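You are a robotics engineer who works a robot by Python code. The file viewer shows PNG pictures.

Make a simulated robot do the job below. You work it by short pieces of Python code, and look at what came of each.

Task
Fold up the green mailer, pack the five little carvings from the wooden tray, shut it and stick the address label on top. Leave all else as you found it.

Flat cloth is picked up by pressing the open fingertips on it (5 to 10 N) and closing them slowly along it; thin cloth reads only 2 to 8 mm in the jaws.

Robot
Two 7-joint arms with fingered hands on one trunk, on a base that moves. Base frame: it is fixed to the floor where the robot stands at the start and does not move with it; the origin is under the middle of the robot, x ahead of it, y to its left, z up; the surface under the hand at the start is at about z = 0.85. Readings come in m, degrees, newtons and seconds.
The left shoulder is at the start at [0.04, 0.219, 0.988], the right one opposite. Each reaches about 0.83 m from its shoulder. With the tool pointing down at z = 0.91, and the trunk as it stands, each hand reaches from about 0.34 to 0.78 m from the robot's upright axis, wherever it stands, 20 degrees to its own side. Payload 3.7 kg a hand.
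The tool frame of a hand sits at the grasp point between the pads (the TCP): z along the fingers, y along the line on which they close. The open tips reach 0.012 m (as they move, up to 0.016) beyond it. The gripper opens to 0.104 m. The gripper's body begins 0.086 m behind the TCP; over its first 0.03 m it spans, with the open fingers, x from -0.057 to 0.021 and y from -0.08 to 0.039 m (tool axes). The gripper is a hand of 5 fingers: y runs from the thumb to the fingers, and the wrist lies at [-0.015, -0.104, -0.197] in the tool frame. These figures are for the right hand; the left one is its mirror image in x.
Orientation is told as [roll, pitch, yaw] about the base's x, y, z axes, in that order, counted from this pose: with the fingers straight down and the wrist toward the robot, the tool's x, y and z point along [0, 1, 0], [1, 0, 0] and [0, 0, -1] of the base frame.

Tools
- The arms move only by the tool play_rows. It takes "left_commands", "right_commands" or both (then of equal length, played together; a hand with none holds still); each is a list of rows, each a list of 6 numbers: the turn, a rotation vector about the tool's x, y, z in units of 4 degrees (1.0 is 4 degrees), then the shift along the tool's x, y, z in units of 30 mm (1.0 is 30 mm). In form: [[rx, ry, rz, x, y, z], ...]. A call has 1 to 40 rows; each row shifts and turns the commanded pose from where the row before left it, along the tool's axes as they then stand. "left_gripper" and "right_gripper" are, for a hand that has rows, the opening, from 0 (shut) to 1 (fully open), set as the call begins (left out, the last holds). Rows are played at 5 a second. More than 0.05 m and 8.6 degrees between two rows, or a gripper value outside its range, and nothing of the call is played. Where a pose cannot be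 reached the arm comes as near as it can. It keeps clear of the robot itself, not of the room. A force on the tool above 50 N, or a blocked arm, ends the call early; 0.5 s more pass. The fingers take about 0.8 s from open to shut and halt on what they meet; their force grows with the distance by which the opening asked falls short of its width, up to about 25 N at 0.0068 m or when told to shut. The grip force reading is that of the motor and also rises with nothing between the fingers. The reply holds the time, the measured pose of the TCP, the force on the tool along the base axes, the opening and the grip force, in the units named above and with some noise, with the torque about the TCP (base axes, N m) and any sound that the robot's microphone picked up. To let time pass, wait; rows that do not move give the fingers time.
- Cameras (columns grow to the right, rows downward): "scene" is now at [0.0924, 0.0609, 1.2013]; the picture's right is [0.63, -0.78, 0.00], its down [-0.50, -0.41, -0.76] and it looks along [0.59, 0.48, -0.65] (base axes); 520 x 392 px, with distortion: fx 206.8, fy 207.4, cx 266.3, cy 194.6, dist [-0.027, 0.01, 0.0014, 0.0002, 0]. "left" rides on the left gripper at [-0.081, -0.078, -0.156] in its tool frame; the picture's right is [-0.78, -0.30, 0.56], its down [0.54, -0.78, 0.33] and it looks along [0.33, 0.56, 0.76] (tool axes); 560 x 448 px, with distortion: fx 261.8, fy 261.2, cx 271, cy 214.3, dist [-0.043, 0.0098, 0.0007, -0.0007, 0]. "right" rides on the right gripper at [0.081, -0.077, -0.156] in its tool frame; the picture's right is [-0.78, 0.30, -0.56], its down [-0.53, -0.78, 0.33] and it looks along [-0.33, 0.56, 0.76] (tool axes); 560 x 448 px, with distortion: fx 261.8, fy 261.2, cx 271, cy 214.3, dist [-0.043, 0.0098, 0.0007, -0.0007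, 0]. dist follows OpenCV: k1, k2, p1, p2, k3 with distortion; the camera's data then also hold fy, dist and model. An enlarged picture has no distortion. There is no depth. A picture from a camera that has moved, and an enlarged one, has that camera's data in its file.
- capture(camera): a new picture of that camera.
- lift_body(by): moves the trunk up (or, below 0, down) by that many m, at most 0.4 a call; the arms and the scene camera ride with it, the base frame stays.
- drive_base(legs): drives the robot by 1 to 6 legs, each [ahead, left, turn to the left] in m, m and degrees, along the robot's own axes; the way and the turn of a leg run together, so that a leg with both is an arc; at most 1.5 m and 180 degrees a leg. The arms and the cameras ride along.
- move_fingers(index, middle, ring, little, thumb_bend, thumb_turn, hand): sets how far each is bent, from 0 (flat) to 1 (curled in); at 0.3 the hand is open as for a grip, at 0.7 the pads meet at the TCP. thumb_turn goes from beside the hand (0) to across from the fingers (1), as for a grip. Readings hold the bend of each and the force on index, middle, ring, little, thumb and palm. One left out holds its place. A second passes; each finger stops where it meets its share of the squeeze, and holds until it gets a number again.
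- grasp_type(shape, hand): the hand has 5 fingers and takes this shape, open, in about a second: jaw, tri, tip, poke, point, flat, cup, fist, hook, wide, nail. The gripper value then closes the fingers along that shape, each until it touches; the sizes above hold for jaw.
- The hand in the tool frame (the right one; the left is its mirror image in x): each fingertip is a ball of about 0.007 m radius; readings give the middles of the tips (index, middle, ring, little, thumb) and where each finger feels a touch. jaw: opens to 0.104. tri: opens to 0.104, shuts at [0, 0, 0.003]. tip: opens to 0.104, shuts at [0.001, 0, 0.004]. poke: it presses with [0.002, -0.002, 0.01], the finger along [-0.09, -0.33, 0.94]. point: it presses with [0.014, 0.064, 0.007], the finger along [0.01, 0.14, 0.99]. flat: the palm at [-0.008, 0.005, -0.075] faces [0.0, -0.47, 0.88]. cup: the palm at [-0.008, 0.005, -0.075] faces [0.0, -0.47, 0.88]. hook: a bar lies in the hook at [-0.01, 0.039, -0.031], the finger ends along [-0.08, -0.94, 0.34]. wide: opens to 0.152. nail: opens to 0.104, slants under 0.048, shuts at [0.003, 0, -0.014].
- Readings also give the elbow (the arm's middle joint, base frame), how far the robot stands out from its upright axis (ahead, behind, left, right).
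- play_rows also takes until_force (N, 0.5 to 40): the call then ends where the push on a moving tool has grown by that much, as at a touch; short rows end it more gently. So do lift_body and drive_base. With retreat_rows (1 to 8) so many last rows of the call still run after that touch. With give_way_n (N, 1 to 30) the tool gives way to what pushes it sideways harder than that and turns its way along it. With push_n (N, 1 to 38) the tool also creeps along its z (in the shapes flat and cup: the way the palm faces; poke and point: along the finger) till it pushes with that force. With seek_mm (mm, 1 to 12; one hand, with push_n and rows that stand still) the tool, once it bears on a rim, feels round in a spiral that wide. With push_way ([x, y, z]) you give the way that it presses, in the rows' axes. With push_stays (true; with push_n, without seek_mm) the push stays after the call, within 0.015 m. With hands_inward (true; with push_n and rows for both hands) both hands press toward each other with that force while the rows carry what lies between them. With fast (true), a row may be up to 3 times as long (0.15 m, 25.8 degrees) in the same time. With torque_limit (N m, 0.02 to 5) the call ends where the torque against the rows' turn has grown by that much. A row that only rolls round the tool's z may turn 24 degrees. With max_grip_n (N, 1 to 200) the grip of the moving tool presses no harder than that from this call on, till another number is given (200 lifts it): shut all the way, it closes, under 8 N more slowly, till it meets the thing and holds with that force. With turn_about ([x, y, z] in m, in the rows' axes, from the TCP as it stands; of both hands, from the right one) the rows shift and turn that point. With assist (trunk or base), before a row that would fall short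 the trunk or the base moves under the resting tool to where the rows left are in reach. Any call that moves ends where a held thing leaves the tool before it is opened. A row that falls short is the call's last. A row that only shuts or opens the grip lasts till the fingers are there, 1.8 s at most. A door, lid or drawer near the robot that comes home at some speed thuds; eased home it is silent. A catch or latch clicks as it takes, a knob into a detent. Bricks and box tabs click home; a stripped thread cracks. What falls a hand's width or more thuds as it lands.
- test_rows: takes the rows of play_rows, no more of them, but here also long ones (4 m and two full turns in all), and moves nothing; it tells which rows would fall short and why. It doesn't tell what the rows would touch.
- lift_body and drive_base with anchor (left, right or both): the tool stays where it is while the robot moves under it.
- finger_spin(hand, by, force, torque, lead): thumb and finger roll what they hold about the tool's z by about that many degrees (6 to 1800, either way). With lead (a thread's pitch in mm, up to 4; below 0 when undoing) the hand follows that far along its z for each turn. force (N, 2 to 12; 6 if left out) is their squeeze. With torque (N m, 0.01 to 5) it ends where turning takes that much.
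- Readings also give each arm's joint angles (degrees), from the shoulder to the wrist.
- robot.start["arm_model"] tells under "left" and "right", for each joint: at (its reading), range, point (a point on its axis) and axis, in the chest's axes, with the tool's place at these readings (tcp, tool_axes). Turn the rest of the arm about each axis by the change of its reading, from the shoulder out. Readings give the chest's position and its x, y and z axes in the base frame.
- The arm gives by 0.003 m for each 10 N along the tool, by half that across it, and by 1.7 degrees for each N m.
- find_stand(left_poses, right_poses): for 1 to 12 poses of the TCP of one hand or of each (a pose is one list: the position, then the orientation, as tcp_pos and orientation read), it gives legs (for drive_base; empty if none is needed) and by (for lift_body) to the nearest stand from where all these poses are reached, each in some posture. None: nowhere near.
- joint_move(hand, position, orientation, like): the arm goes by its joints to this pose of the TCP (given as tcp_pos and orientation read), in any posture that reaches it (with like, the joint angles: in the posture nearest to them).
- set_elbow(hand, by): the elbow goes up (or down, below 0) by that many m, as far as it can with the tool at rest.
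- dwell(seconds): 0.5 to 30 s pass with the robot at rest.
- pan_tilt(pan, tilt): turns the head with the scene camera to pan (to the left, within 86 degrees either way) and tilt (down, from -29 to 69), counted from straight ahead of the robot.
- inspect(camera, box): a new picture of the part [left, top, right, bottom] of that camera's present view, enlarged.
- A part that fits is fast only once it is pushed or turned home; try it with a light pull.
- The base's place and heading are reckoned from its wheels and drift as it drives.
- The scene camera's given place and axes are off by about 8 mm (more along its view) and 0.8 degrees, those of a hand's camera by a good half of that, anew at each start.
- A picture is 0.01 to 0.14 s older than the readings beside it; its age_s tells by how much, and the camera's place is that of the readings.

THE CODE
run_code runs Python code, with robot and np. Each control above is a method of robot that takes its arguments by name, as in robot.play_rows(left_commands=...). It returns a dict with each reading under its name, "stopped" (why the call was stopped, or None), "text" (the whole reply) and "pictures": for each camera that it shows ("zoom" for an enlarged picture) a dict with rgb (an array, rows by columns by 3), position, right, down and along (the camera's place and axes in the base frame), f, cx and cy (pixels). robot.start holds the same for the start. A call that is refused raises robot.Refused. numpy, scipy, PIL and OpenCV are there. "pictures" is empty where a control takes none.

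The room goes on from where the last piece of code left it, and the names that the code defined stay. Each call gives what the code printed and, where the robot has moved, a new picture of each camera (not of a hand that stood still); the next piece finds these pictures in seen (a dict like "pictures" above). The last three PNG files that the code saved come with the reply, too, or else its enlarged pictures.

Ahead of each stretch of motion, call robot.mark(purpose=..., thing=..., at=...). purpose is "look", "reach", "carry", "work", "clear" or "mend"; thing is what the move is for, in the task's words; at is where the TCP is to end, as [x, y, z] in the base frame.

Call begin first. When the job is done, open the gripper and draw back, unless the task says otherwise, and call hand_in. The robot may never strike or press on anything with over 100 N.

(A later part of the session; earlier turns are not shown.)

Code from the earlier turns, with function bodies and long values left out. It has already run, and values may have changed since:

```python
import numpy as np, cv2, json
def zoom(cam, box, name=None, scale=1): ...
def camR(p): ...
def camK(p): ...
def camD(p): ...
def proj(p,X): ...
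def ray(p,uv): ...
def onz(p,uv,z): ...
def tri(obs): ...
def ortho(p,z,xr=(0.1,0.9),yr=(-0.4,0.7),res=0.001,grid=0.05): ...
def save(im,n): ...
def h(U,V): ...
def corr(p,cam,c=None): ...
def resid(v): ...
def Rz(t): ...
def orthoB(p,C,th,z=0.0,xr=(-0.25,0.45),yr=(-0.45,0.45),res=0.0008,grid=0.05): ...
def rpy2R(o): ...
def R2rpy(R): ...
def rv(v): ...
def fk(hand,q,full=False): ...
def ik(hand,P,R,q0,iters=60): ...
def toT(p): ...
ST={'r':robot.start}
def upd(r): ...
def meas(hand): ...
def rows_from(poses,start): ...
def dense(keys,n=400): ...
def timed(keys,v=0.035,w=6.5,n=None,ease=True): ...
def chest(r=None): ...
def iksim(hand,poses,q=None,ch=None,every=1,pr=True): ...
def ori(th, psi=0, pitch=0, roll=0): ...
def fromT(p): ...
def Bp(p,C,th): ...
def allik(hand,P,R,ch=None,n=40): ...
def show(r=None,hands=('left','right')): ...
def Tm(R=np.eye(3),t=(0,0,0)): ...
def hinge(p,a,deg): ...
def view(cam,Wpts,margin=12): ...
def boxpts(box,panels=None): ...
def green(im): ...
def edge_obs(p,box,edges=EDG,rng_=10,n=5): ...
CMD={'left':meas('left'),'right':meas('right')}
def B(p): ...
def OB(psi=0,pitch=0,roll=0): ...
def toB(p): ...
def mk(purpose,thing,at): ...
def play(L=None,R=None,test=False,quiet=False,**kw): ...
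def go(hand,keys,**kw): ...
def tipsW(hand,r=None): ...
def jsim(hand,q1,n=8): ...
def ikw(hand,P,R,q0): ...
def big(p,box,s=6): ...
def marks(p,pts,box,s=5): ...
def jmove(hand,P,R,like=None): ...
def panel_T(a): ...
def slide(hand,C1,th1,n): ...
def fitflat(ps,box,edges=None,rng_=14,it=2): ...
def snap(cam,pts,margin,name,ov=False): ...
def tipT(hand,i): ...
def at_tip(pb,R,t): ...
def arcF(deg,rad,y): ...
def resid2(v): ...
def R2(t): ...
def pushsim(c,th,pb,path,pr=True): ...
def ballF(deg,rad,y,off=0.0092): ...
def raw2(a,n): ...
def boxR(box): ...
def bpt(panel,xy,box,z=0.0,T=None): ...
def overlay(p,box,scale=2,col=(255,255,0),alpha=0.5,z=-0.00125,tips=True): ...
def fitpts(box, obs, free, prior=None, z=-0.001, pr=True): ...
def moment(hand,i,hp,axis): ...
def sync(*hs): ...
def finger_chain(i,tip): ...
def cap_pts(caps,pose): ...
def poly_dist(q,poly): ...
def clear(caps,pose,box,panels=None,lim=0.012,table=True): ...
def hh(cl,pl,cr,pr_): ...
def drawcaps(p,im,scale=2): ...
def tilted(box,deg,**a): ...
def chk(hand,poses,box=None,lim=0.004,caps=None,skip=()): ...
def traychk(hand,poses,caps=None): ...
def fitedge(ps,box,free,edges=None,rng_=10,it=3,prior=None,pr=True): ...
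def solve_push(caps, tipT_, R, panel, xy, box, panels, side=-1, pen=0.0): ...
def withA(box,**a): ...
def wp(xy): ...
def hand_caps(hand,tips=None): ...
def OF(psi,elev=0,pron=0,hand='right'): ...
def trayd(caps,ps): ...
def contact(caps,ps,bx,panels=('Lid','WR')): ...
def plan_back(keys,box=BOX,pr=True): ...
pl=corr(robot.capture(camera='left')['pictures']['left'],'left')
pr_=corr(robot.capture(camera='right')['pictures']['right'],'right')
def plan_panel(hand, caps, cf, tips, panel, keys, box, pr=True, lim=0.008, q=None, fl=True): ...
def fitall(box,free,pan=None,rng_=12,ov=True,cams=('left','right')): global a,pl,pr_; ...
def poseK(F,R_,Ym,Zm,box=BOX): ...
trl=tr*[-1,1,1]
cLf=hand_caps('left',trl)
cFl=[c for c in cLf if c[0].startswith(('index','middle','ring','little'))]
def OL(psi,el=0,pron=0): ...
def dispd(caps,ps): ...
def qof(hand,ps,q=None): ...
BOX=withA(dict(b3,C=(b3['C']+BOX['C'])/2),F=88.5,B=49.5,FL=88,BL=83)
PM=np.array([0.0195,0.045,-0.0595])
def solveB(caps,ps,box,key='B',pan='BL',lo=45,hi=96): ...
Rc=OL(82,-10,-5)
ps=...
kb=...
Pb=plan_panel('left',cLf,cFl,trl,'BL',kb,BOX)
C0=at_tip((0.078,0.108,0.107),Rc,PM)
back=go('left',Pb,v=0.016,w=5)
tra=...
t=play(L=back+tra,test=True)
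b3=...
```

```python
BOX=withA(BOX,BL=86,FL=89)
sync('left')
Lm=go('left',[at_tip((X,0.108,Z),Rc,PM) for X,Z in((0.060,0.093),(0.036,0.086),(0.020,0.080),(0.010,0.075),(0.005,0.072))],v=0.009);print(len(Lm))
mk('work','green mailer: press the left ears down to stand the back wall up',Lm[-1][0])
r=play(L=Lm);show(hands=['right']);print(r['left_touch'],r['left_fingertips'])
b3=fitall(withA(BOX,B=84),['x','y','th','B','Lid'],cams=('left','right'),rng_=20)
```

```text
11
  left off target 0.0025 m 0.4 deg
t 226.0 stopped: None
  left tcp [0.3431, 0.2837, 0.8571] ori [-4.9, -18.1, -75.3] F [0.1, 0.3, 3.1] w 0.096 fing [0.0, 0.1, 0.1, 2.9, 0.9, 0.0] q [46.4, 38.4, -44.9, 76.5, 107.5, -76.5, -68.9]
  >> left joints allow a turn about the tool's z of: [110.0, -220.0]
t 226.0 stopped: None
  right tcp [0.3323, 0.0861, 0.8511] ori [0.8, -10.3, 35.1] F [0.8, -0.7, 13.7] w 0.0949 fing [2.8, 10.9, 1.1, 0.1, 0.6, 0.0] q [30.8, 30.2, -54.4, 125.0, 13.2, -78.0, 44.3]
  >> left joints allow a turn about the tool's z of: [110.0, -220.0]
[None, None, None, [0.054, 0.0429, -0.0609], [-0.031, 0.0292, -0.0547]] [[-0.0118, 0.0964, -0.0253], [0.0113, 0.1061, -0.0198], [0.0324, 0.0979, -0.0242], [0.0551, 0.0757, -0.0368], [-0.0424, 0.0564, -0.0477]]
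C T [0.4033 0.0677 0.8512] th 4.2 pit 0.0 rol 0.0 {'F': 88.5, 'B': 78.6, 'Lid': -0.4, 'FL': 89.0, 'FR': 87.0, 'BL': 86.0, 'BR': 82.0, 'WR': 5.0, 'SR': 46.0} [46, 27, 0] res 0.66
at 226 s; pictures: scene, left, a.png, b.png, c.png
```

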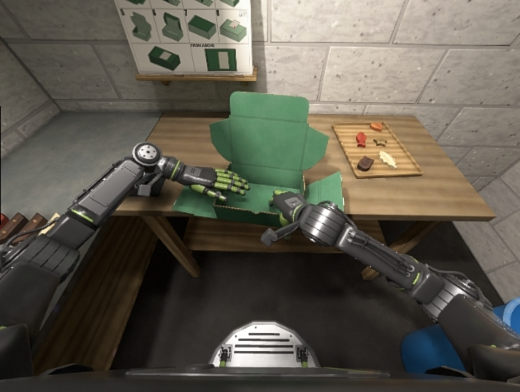

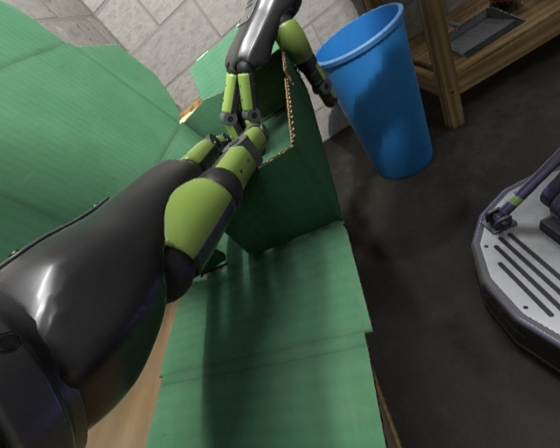

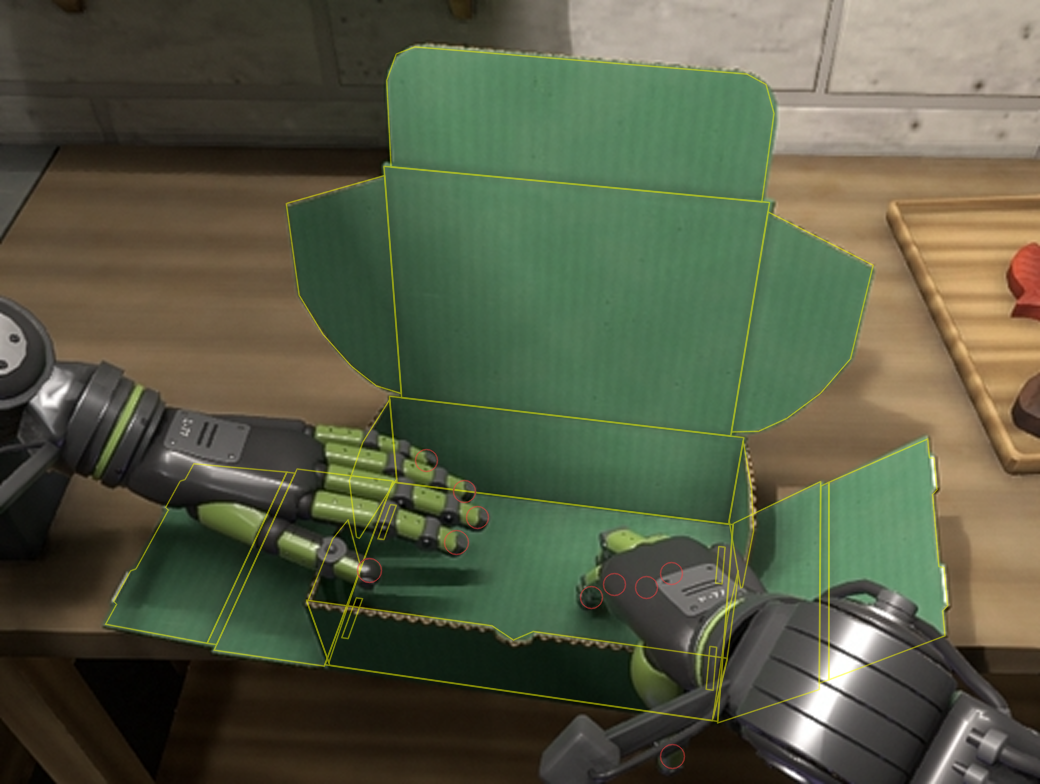

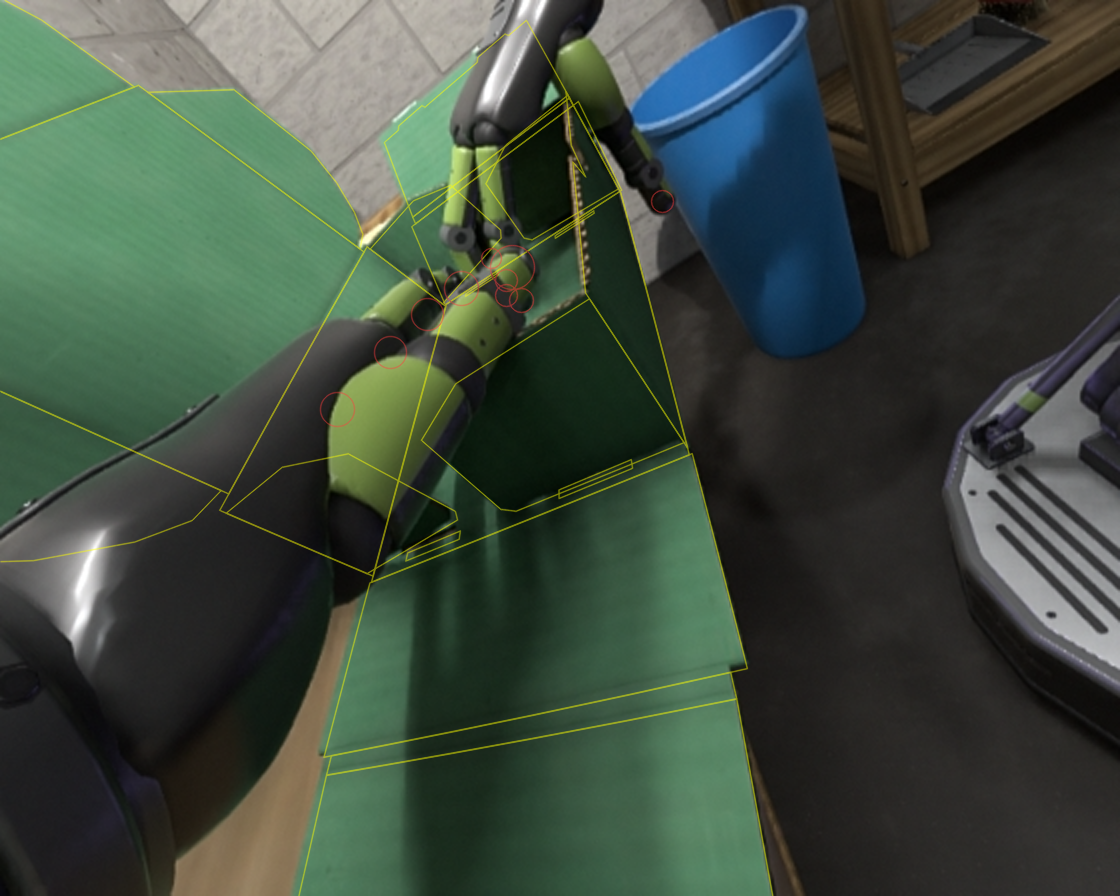

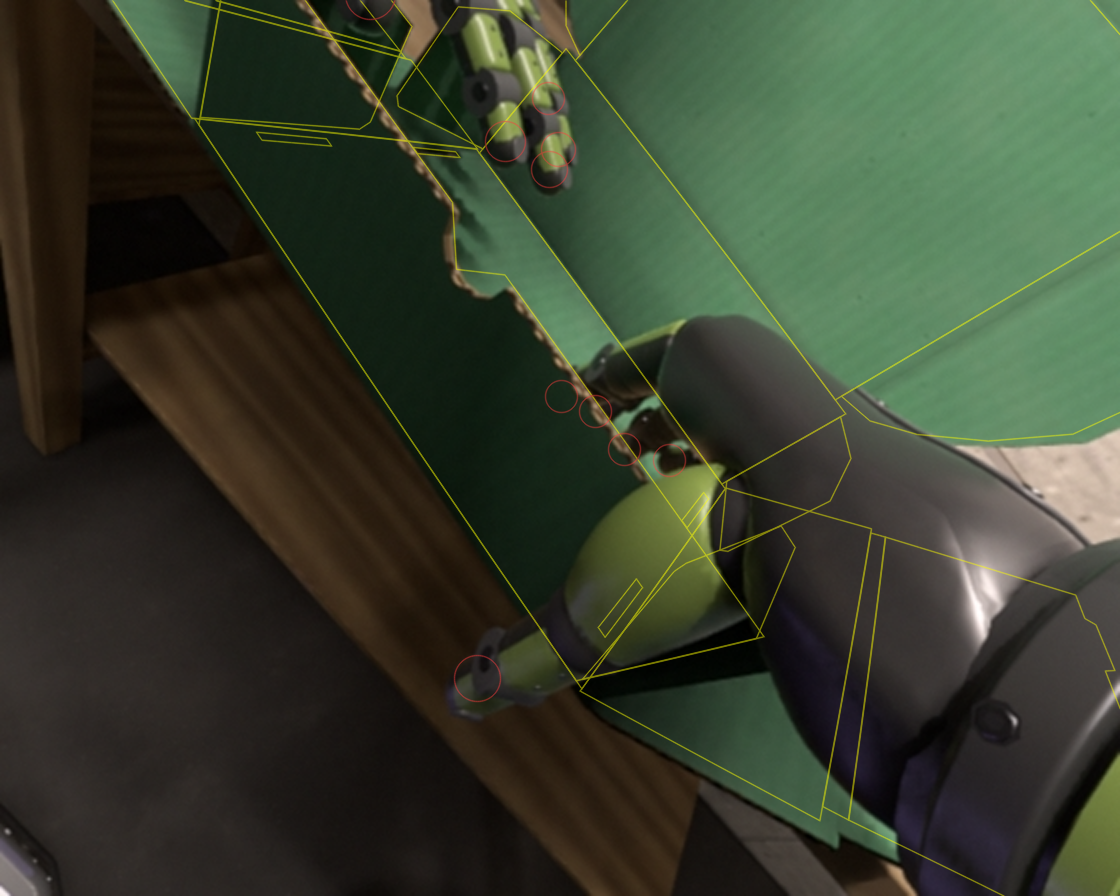

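```python
def touchB(hand):
    P,R=meas(hand);return [None if t is None else np.round(toB(P+R@np.array(t)),4).tolist() for t in ST['r'][hand+'_touch']]
print(touchB('left'))
sync('left')
Lm=go('left',[at_tip((-0.001,0.108,0.0645),Rc,PM)],n=3,ease=False)
r=play(L=Lm);show(hands=['right']);print(touchB('left'))
b3=fitall(withA(BOX,B=88),['x','y','th','B','Lid'],cams=('left',),rng_=14)
```

```text
[None, None, None, [0.039, 0.116, 0.0725], [-0.0472, 0.1136, 0.0693]]
  left off target 0.0070 m 0.5 deg
t 227.3 stopped: None
  left tcp [0.3363, 0.2814, 0.8539] ori [-4.9, -18.3, -75.3] F [1.7, 0.9, 11.3] w 0.096 fing [0.0, 0.0, 0.1, 4.7, 7.6, 0.0] q [45.3, 39.1, -44.5, 77.8, 107.7, -76.0, -68.9]
  >> left joints allow a turn about the tool's z of: [110.0, -210.0]
t 227.3 stopped: None
  right tcp [0.3319, 0.0859, 0.851] ori [0.8, -10.3, 35.1] F [1.0, -0.3, 14.7] w 0.0994 fing [2.6, 10.8, 1.1, 0.0, 0.8, 0.0] q [30.8, 30.2, -54.4, 124.9, 13.2, -78.0, 44.3]
  >> left joints allow a turn about the tool's z of: [110.0, -210.0]
[None, None, None, [0.0316, 0.1173, 0.0662], [-0.0522, 0.1116, 0.0671]]
C T [0.4027 0.0677 0.8512] th 4.3 pit 0.0 rol 0.0 {'F': 88.5, 'B': 73.7, 'Lid': -2.6, 'FL': 89.0, 'FR': 87.0, 'BL': 86.0, 'BR': 82.0, 'WR': 5.0, 'SR': 46.0} [46, 26] res 0.64
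at 228 s; pictures: scene, right, left, a.png, b.png, c.png
```

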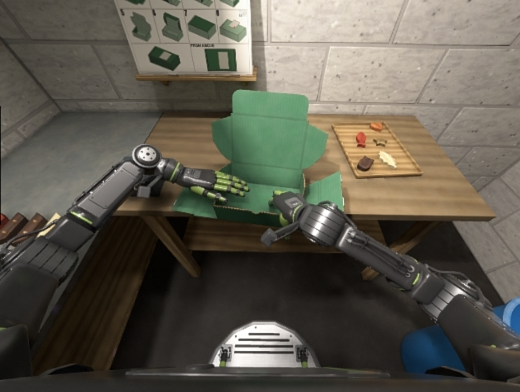

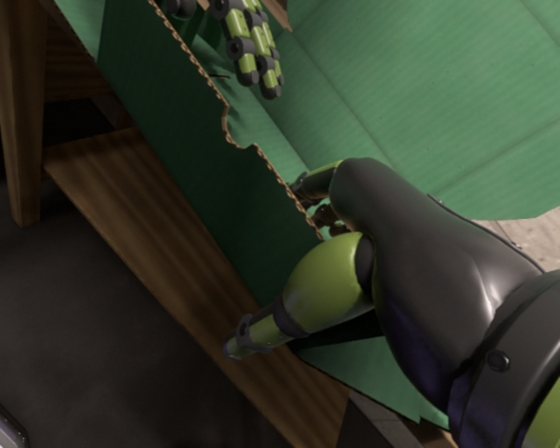

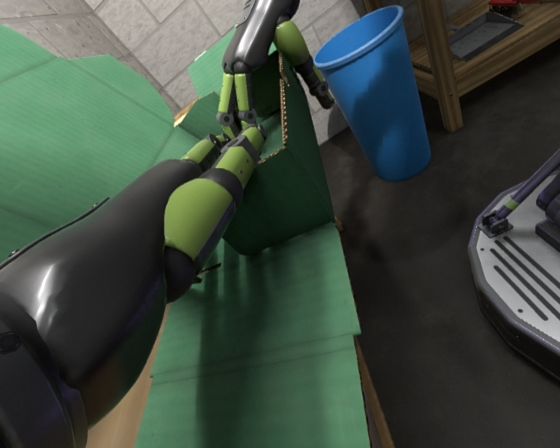

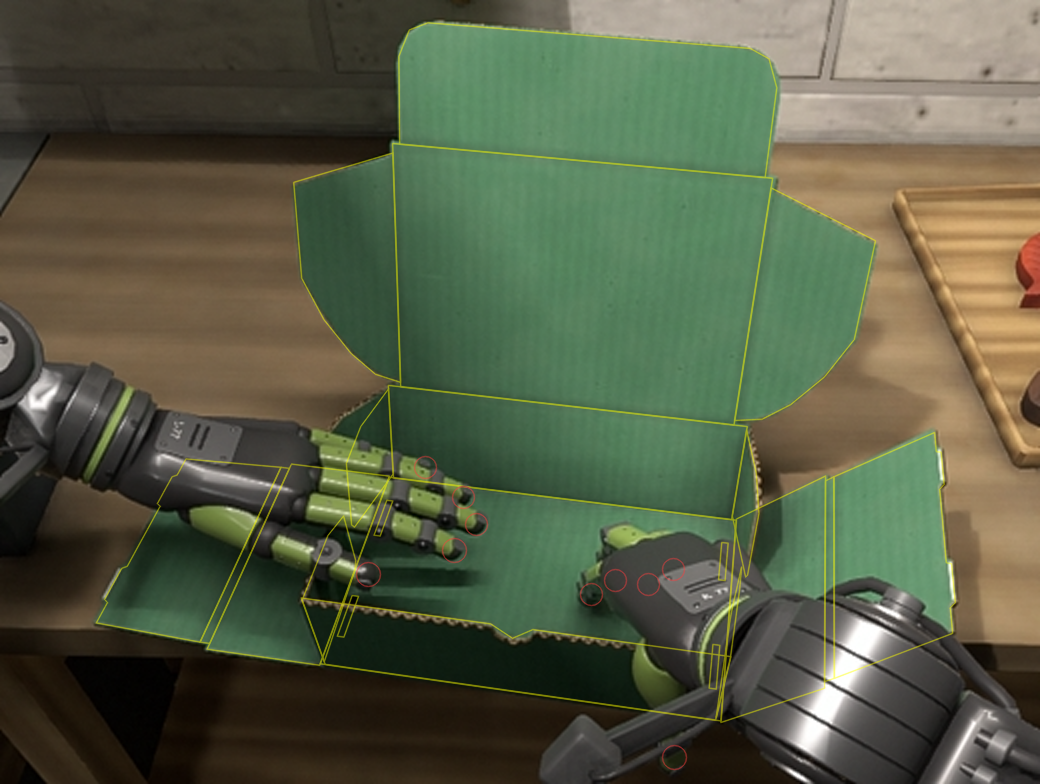

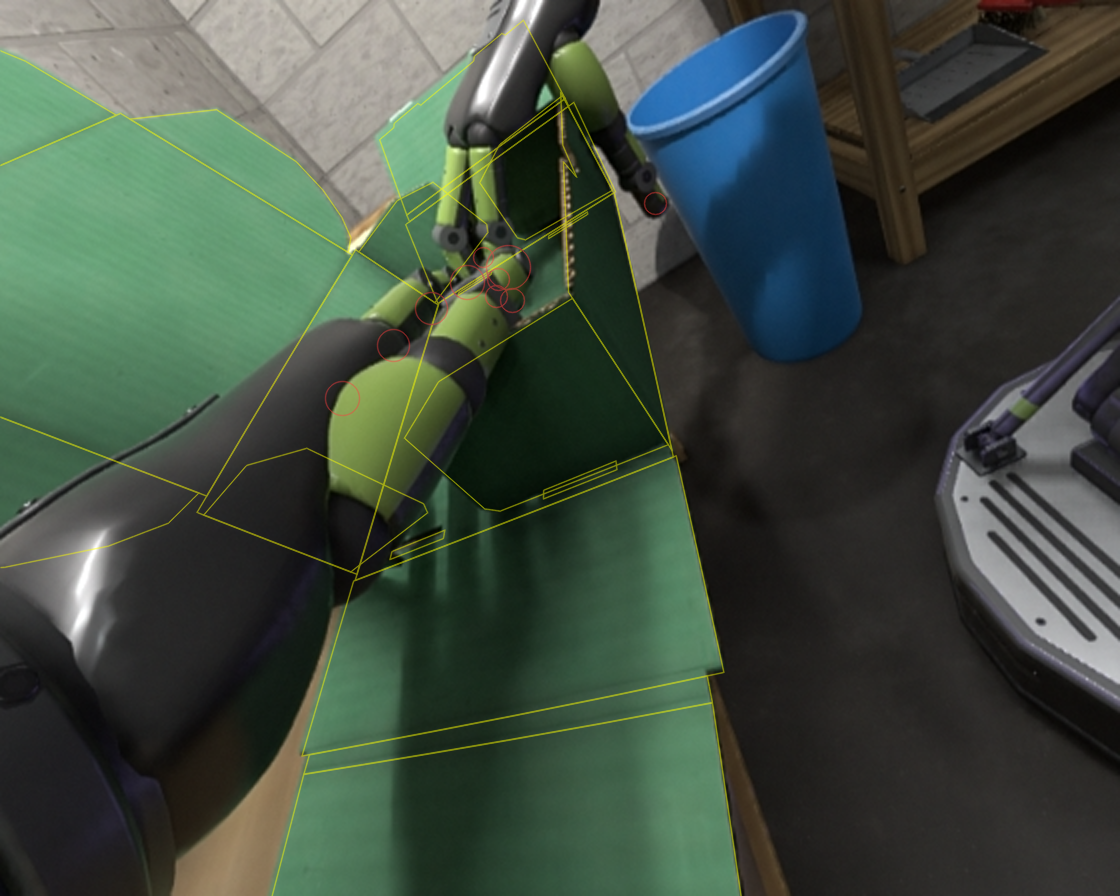

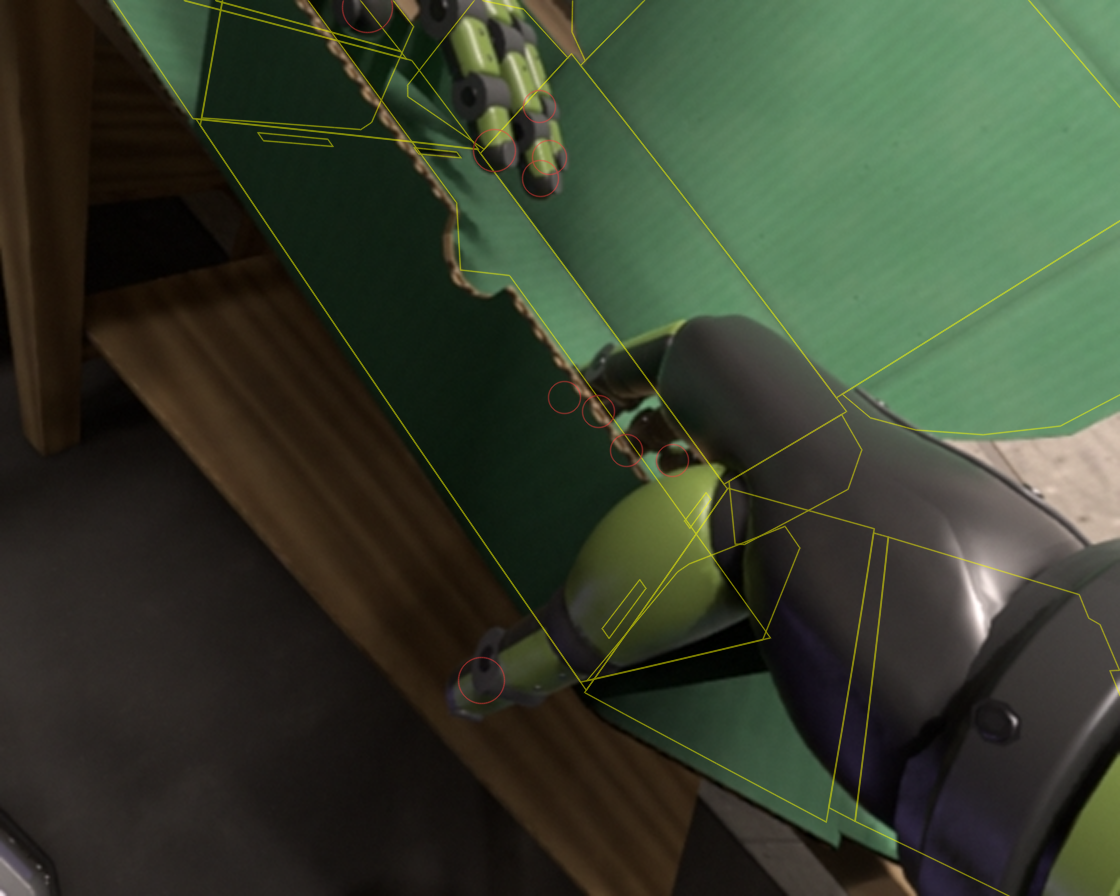

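```python
r=upd(robot.dwell(seconds=0.5));show();print(touchB('left'),r['left_fingertips'])
b3=fitall(withA(BOX,B=73),['x','y','th','B','Lid'],cams=('left',),rng_=14)
q=view('scene',np.array([B([0.1,0.2,0.08]),B([-0.09,0.04,0.0]),B([0.1,0.04,0.08]),B([-0.09,0.2,0.0])]),4)
save(overlay(q,withA(b3,BL=60)),'c.png')
```

```text
t 228.4 stopped: None
  left tcp [0.3367, 0.2813, 0.8535] ori [-5.8, -18.3, -74.9] F [3.2, -0.1, 12.4] w 0.096 fing [0.0, 0.0, 0.0, 0.2, 11.3, 0.0] q [45.7, 38.8, -44.8, 77.2, 107.8, -76.4, -68.3]
  right tcp [0.3322, 0.0859, 0.8508] ori [0.7, -10.5, 35.1] F [-0.2, -0.4, 16.6] w 0.0995 fing [2.9, 11.4, 1.7, 0.1, 0.6, 0.1] q [30.7, 30.3, -54.4, 125.0, 13.0, -77.8, 44.3]
[None, None, None, None, [-0.0533, 0.1115, 0.0667]] [[-0.0118, 0.0964, -0.0253], [0.0113, 0.1061, -0.0198], [0.0324, 0.0979, -0.0242], [0.054, 0.0711, -0.0309], [-0.0411, 0.057, -0.0471]]
C T [0.4028 0.068  0.8512] th 4.3 pit 0.0 rol 0.0 {'F': 88.5, 'B': 72.2, 'Lid': -1.9, 'FL': 89.0, 'FR': 87.0, 'BL': 86.0, 'BR': 82.0, 'WR': 5.0, 'SR': 46.0} [46, 27] res 0.63
at 228 s; pictures: scene, a.png, b.png, c.png
```

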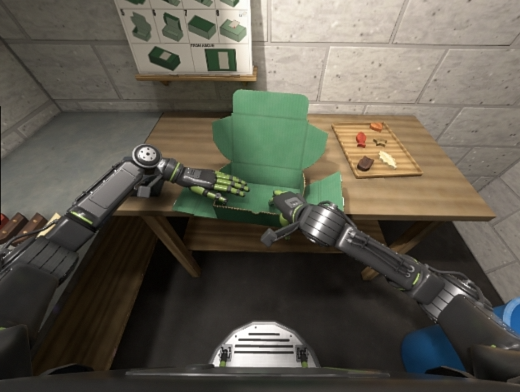

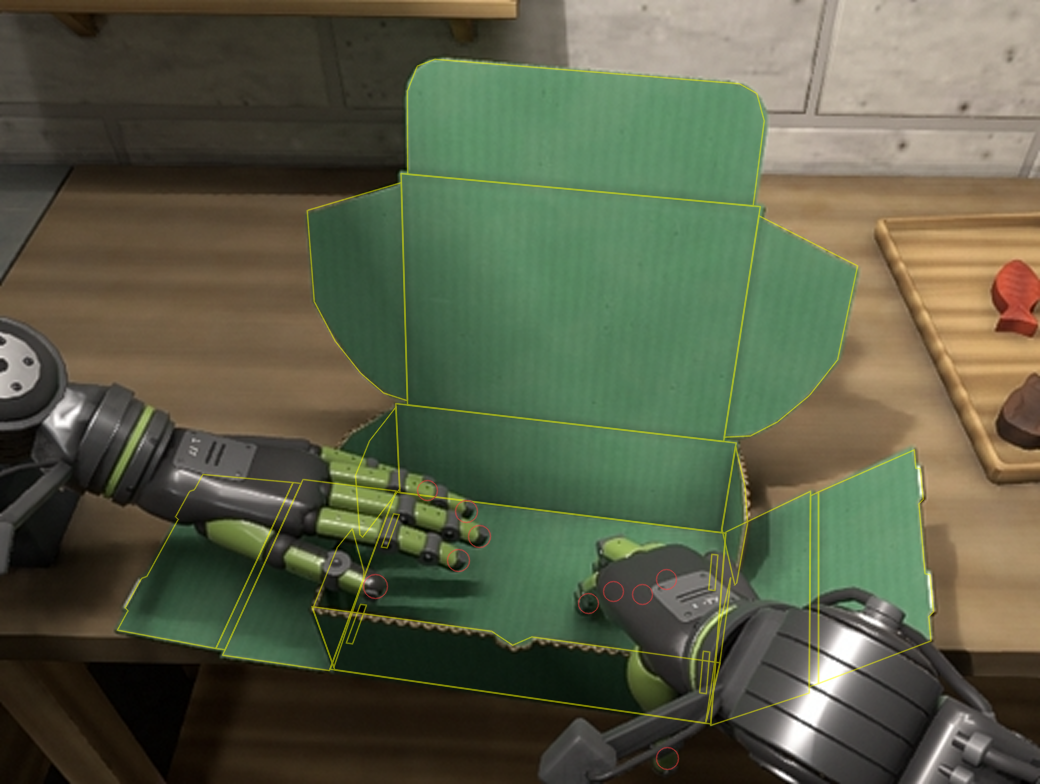

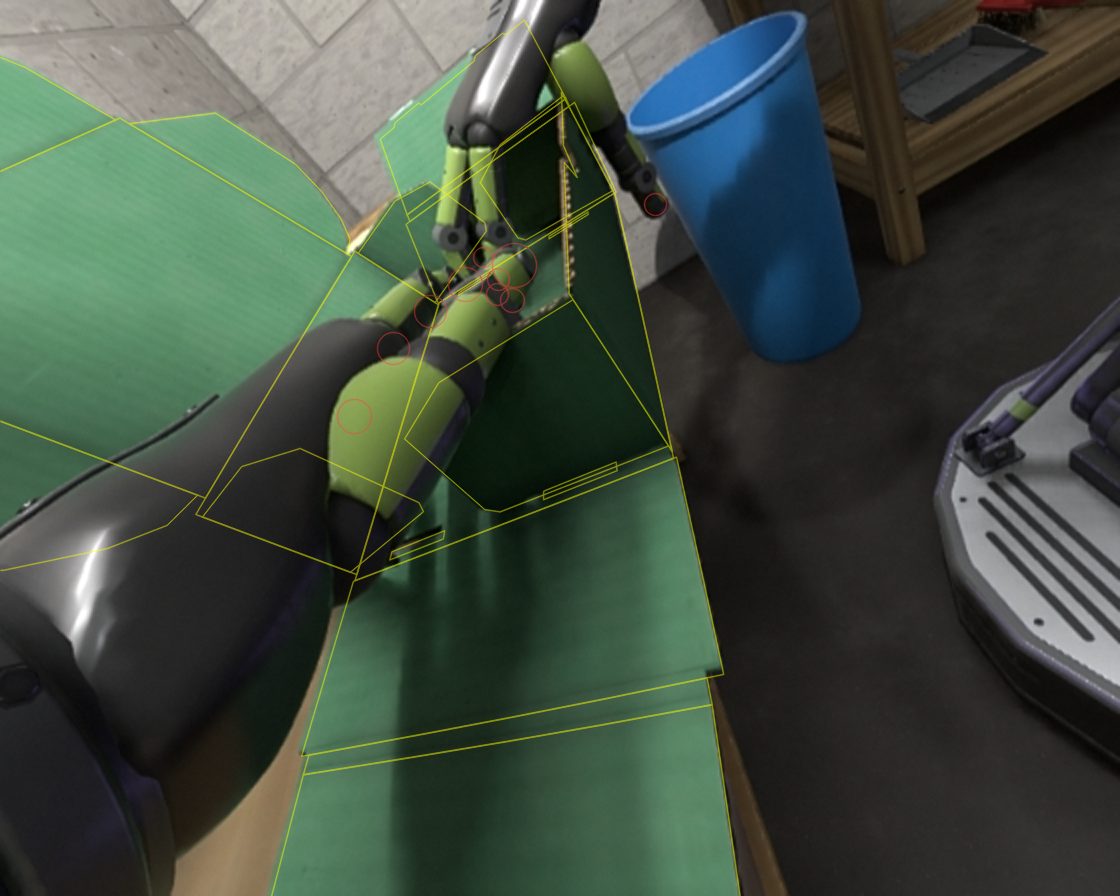

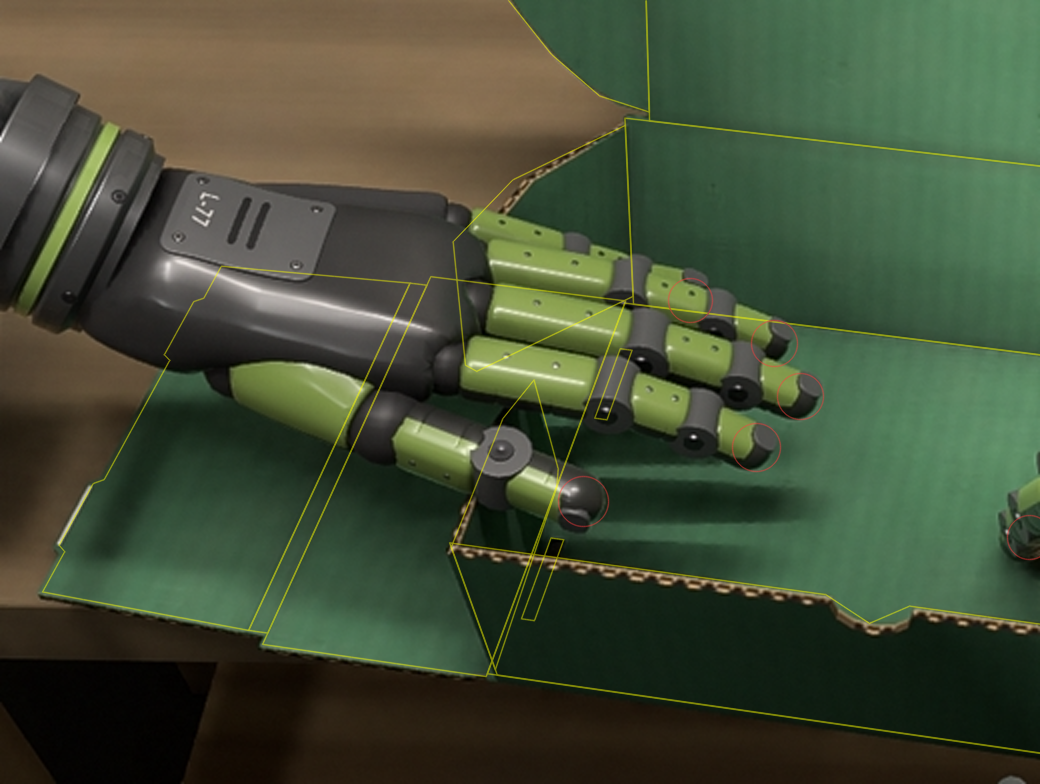

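```python
BOX=withA(dict(b3,C=(b3['C']+BOX['C'])/2),B=62,BL=66,Lid=0);RB=Rz(BOX['th'])
sync('left');print(np.round(toB(CMD['left'][0]+CMD['left'][1]@PM),4))
CMD['left']=(at_tip((-0.001,0.108,0.0645),Rc,PM))
Lm=go('left',[at_tip(p,Rc,PM) for p in((0.003,0.110,0.078),(0.025,0.120,0.089),(0.052,0.126,0.088))],v=0.012)
print(len(Lm),[dispd(cLf,p)[0] for p in Lm])
mk('mend','green mailer: set the fingers anew on the back left ear',Lm[-1][0])
r=play(L=Lm);show(hands=['right']);print(touchB('left'))
b3=fitall(BOX,['x','y','th','B','Lid'],cams=('left',),rng_=14)
q=view('scene',np.array([B([0.1,0.2,0.08]),B([-0.09,0.04,0.0]),B([0.1,0.04,0.08]),B([-0.09,0.2,0.0])]),4)
save(overlay(q,b3),'c.png')
```

```text
[-0.0017  0.1082  0.0642]
7 [0.019, 0.026, 0.029, 0.03, 0.029, 0.028, 0.028]
  left off target 0.0014 m 0.2 deg
t 230.3 stopped: None
  left tcp [0.3874, 0.3044, 0.8713] ori [-5.2, -17.7, -75.4] F [0.2, -0.2, -0.7] w 0.096 fing [0.1, 0.0, 0.0, 0.1, 0.1, 0.0] q [55.1, 32.3, -46.2, 60.1, 107.6, -82.5, -74.4]
  >> left joints allow a turn about the tool's z of: [40.0, -240.0]
t 230.3 stopped: None
  right tcp [0.3323, 0.0861, 0.8508] ori [0.6, -10.5, 35.1] F [-1.2, -0.5, 17.3] w 0.0951 fing [2.8, 11.6, 1.9, 0.1, 1.3, 0.0] q [30.5, 30.3, -54.5, 124.9, 12.7, -77.5, 44.4]
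  >> left joints allow a turn about the tool's z of: [40.0, -240.0]
Traceback (most recent call last):
  File "code120", line 7, in <module>
    r=play(L=Lm);show(hands=['right']);print(touchB('left'))
                                             ~~~~~~^^^^^^^^
  File "code118", line 2, in touchB
    P,R=meas(hand);return [None if t is None else np.round(toB(P+R@np.array(t)),4).tolist() for t in ST['r'][hand+'_touch']]
                                                                                                     ~~~~~~~^^^^^^^^^^^^^^^
KeyError: 'left_touch'
at 230 s; pictures: scene, right, left
```

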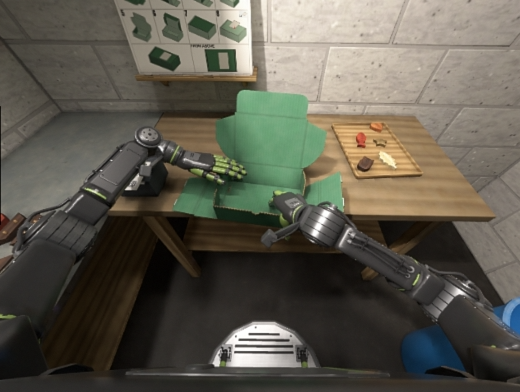

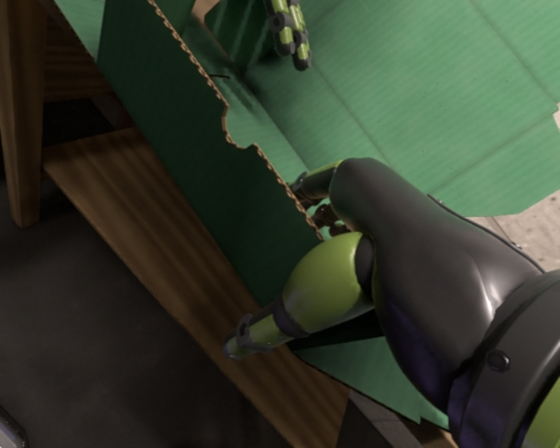

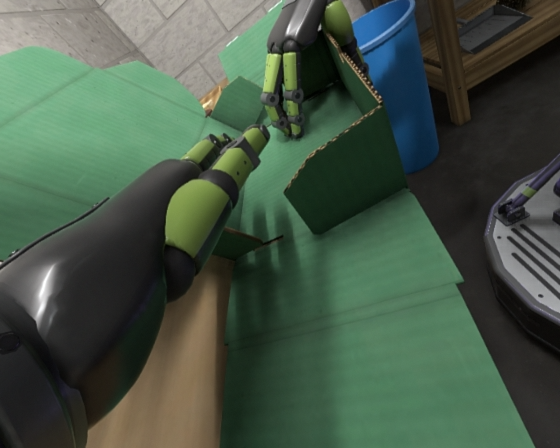

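```python
def touchB(hand):
    P,R=meas(hand);return [None if t is None else np.round(toB(P+R@np.array(t)),4).tolist() for t in ST['r'].get(hand+'_touch',[])]
b3=fitall(BOX,['x','y','th','B','Lid'],cams=('left',),rng_=14)
q=view('scene',np.array([B([0.1,0.2,0.08]),B([-0.09,0.04,0.0]),B([0.1,0.04,0.08]),B([-0.09,0.2,0.0])]),4)
save(overlay(q,b3),'a.png');save(overlay(pl,b3),'b.png');save(overlay(pr_,b3),'c.png')
```

```text
C T [0.4024 0.0682 0.8512] th 4.3 pit 0.0 rol 0.0 {'F': 88.5, 'B': 58.5, 'Lid': 6.6, 'FL': 89.0, 'FR': 87.0, 'BL': 66.0, 'BR': 82.0, 'WR': 5.0, 'SR': 46.0} [52, 39] res 0.60
at 230 s; pictures: a.png, b.png, c.png
```

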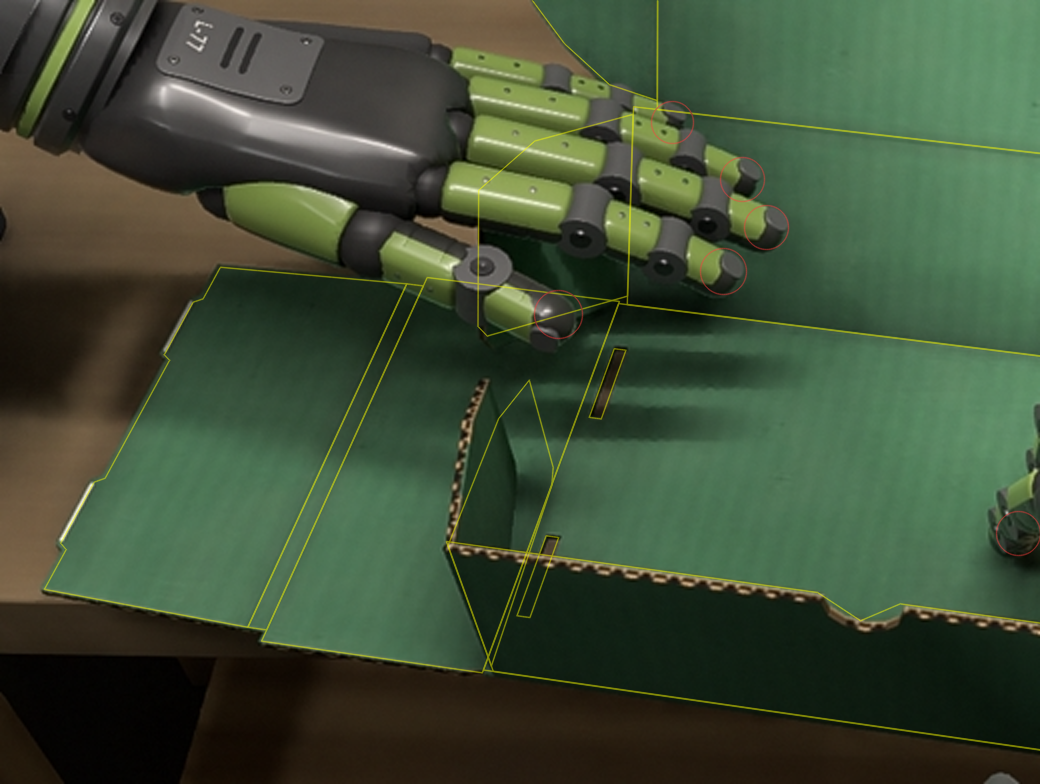

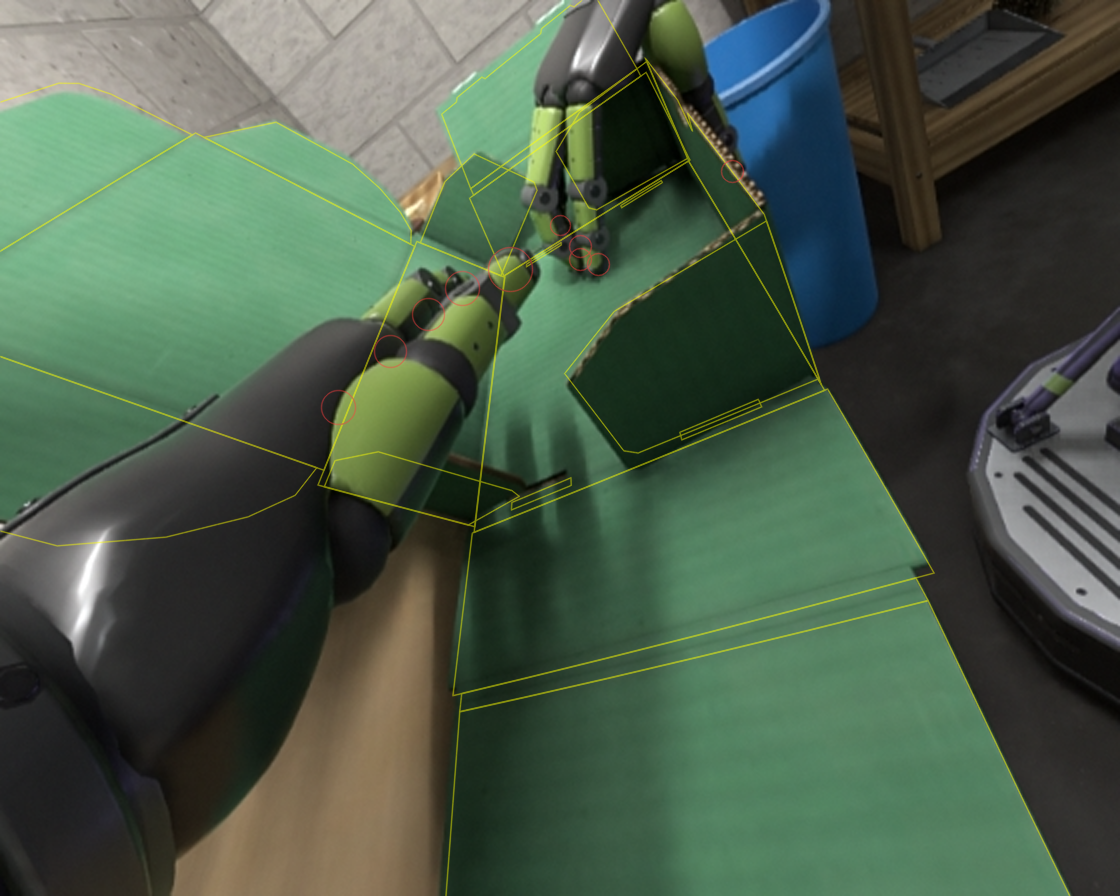

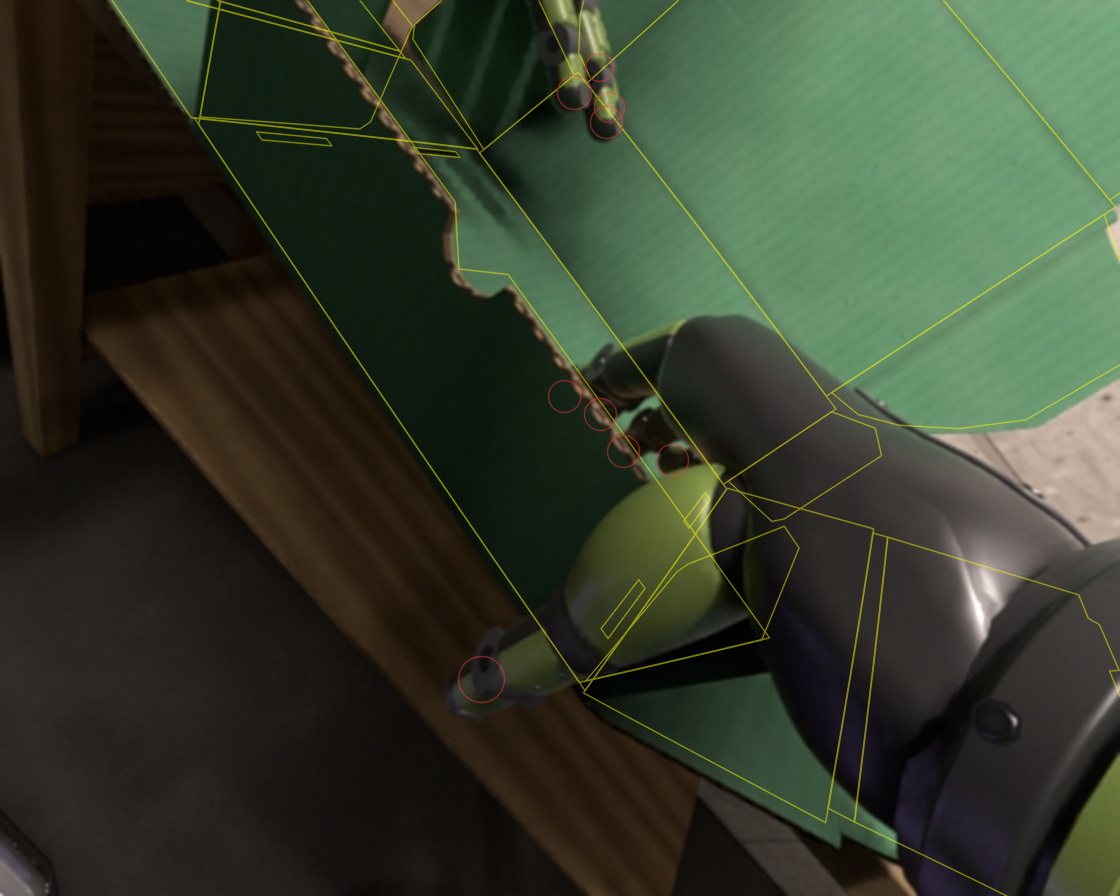

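```python
Rc2=OL(82,-9,-7)
sync('left')
Lm=go('left',[at_tip(p,Rc2,PM) for p in((0.050,0.126,0.0805),(0.036,0.119,0.0765),(0.023,0.112,0.0715),(0.0125,0.106,0.0665))],v=0.007)
print(len(Lm),[dispd(cLf,p)[0] for p in Lm[-2:]])
mk('work','green mailer: press the left ears down to stand the back wall up',Lm[-1][0])
r=play(L=Lm+[Lm[-1]]*2);show(hands=['right']);print(touchB('left'))
b3=fitall(withA(BOX,B=86,BL=85,FL=82),['x','y','th','B'],cams=('left',),rng_=16)
q=view('scene',np.array([B([0.1,0.2,0.08]),B([-0.09,0.04,0.0]),B([0.1,0.04,0.08]),B([-0.09,0.2,0.0])]),4)
save(overlay(q,b3),'c.png')
```

```text
9 [0.016, 0.015]
  left off target 0.0034 m 0.5 deg
t 233.0 stopped: None
  left tcp [0.3493, 0.2811, 0.8528] ori [-6.9, -19.1, -74.3] F [0.8, 1.2, 5.8] w 0.096 fing [0.0, 0.0, 0.0, 3.5, 2.2, 0.1] q [46.9, 36.5, -44.8, 72.9, 107.9, -77.5, -69.4]
  >> left joints allow a turn about the tool's z of: [110.0, -220.0]
t 233.0 stopped: None
  right tcp [0.3322, 0.086, 0.8508] ori [0.6, -10.5, 35.1] F [-1.1, 0.3, 16.1] w 0.0995 fing [2.8, 11.4, 1.6, 0.0, 1.2, 0.0] q [30.5, 30.3, -54.5, 124.8, 12.8, -77.5, 44.4]
  >> left joints allow a turn about the tool's z of: [110.0, -220.0]
[None, None, None, [0.0477, 0.107, 0.0651], [-0.0374, 0.1223, 0.0691]]
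C T [0.4028 0.0675 0.8512] th 4.4 pit 0.0 rol 0.0 {'F': 88.5, 'B': 90.6, 'FL': 82.0, 'FR': 87.0, 'BL': 85.0, 'BR': 82.0, 'WR': 5.0, 'SR': 46.0} [30, 21] res 0.38
at 233 s; pictures: scene, right, left, a.png, b.png, c.png
```

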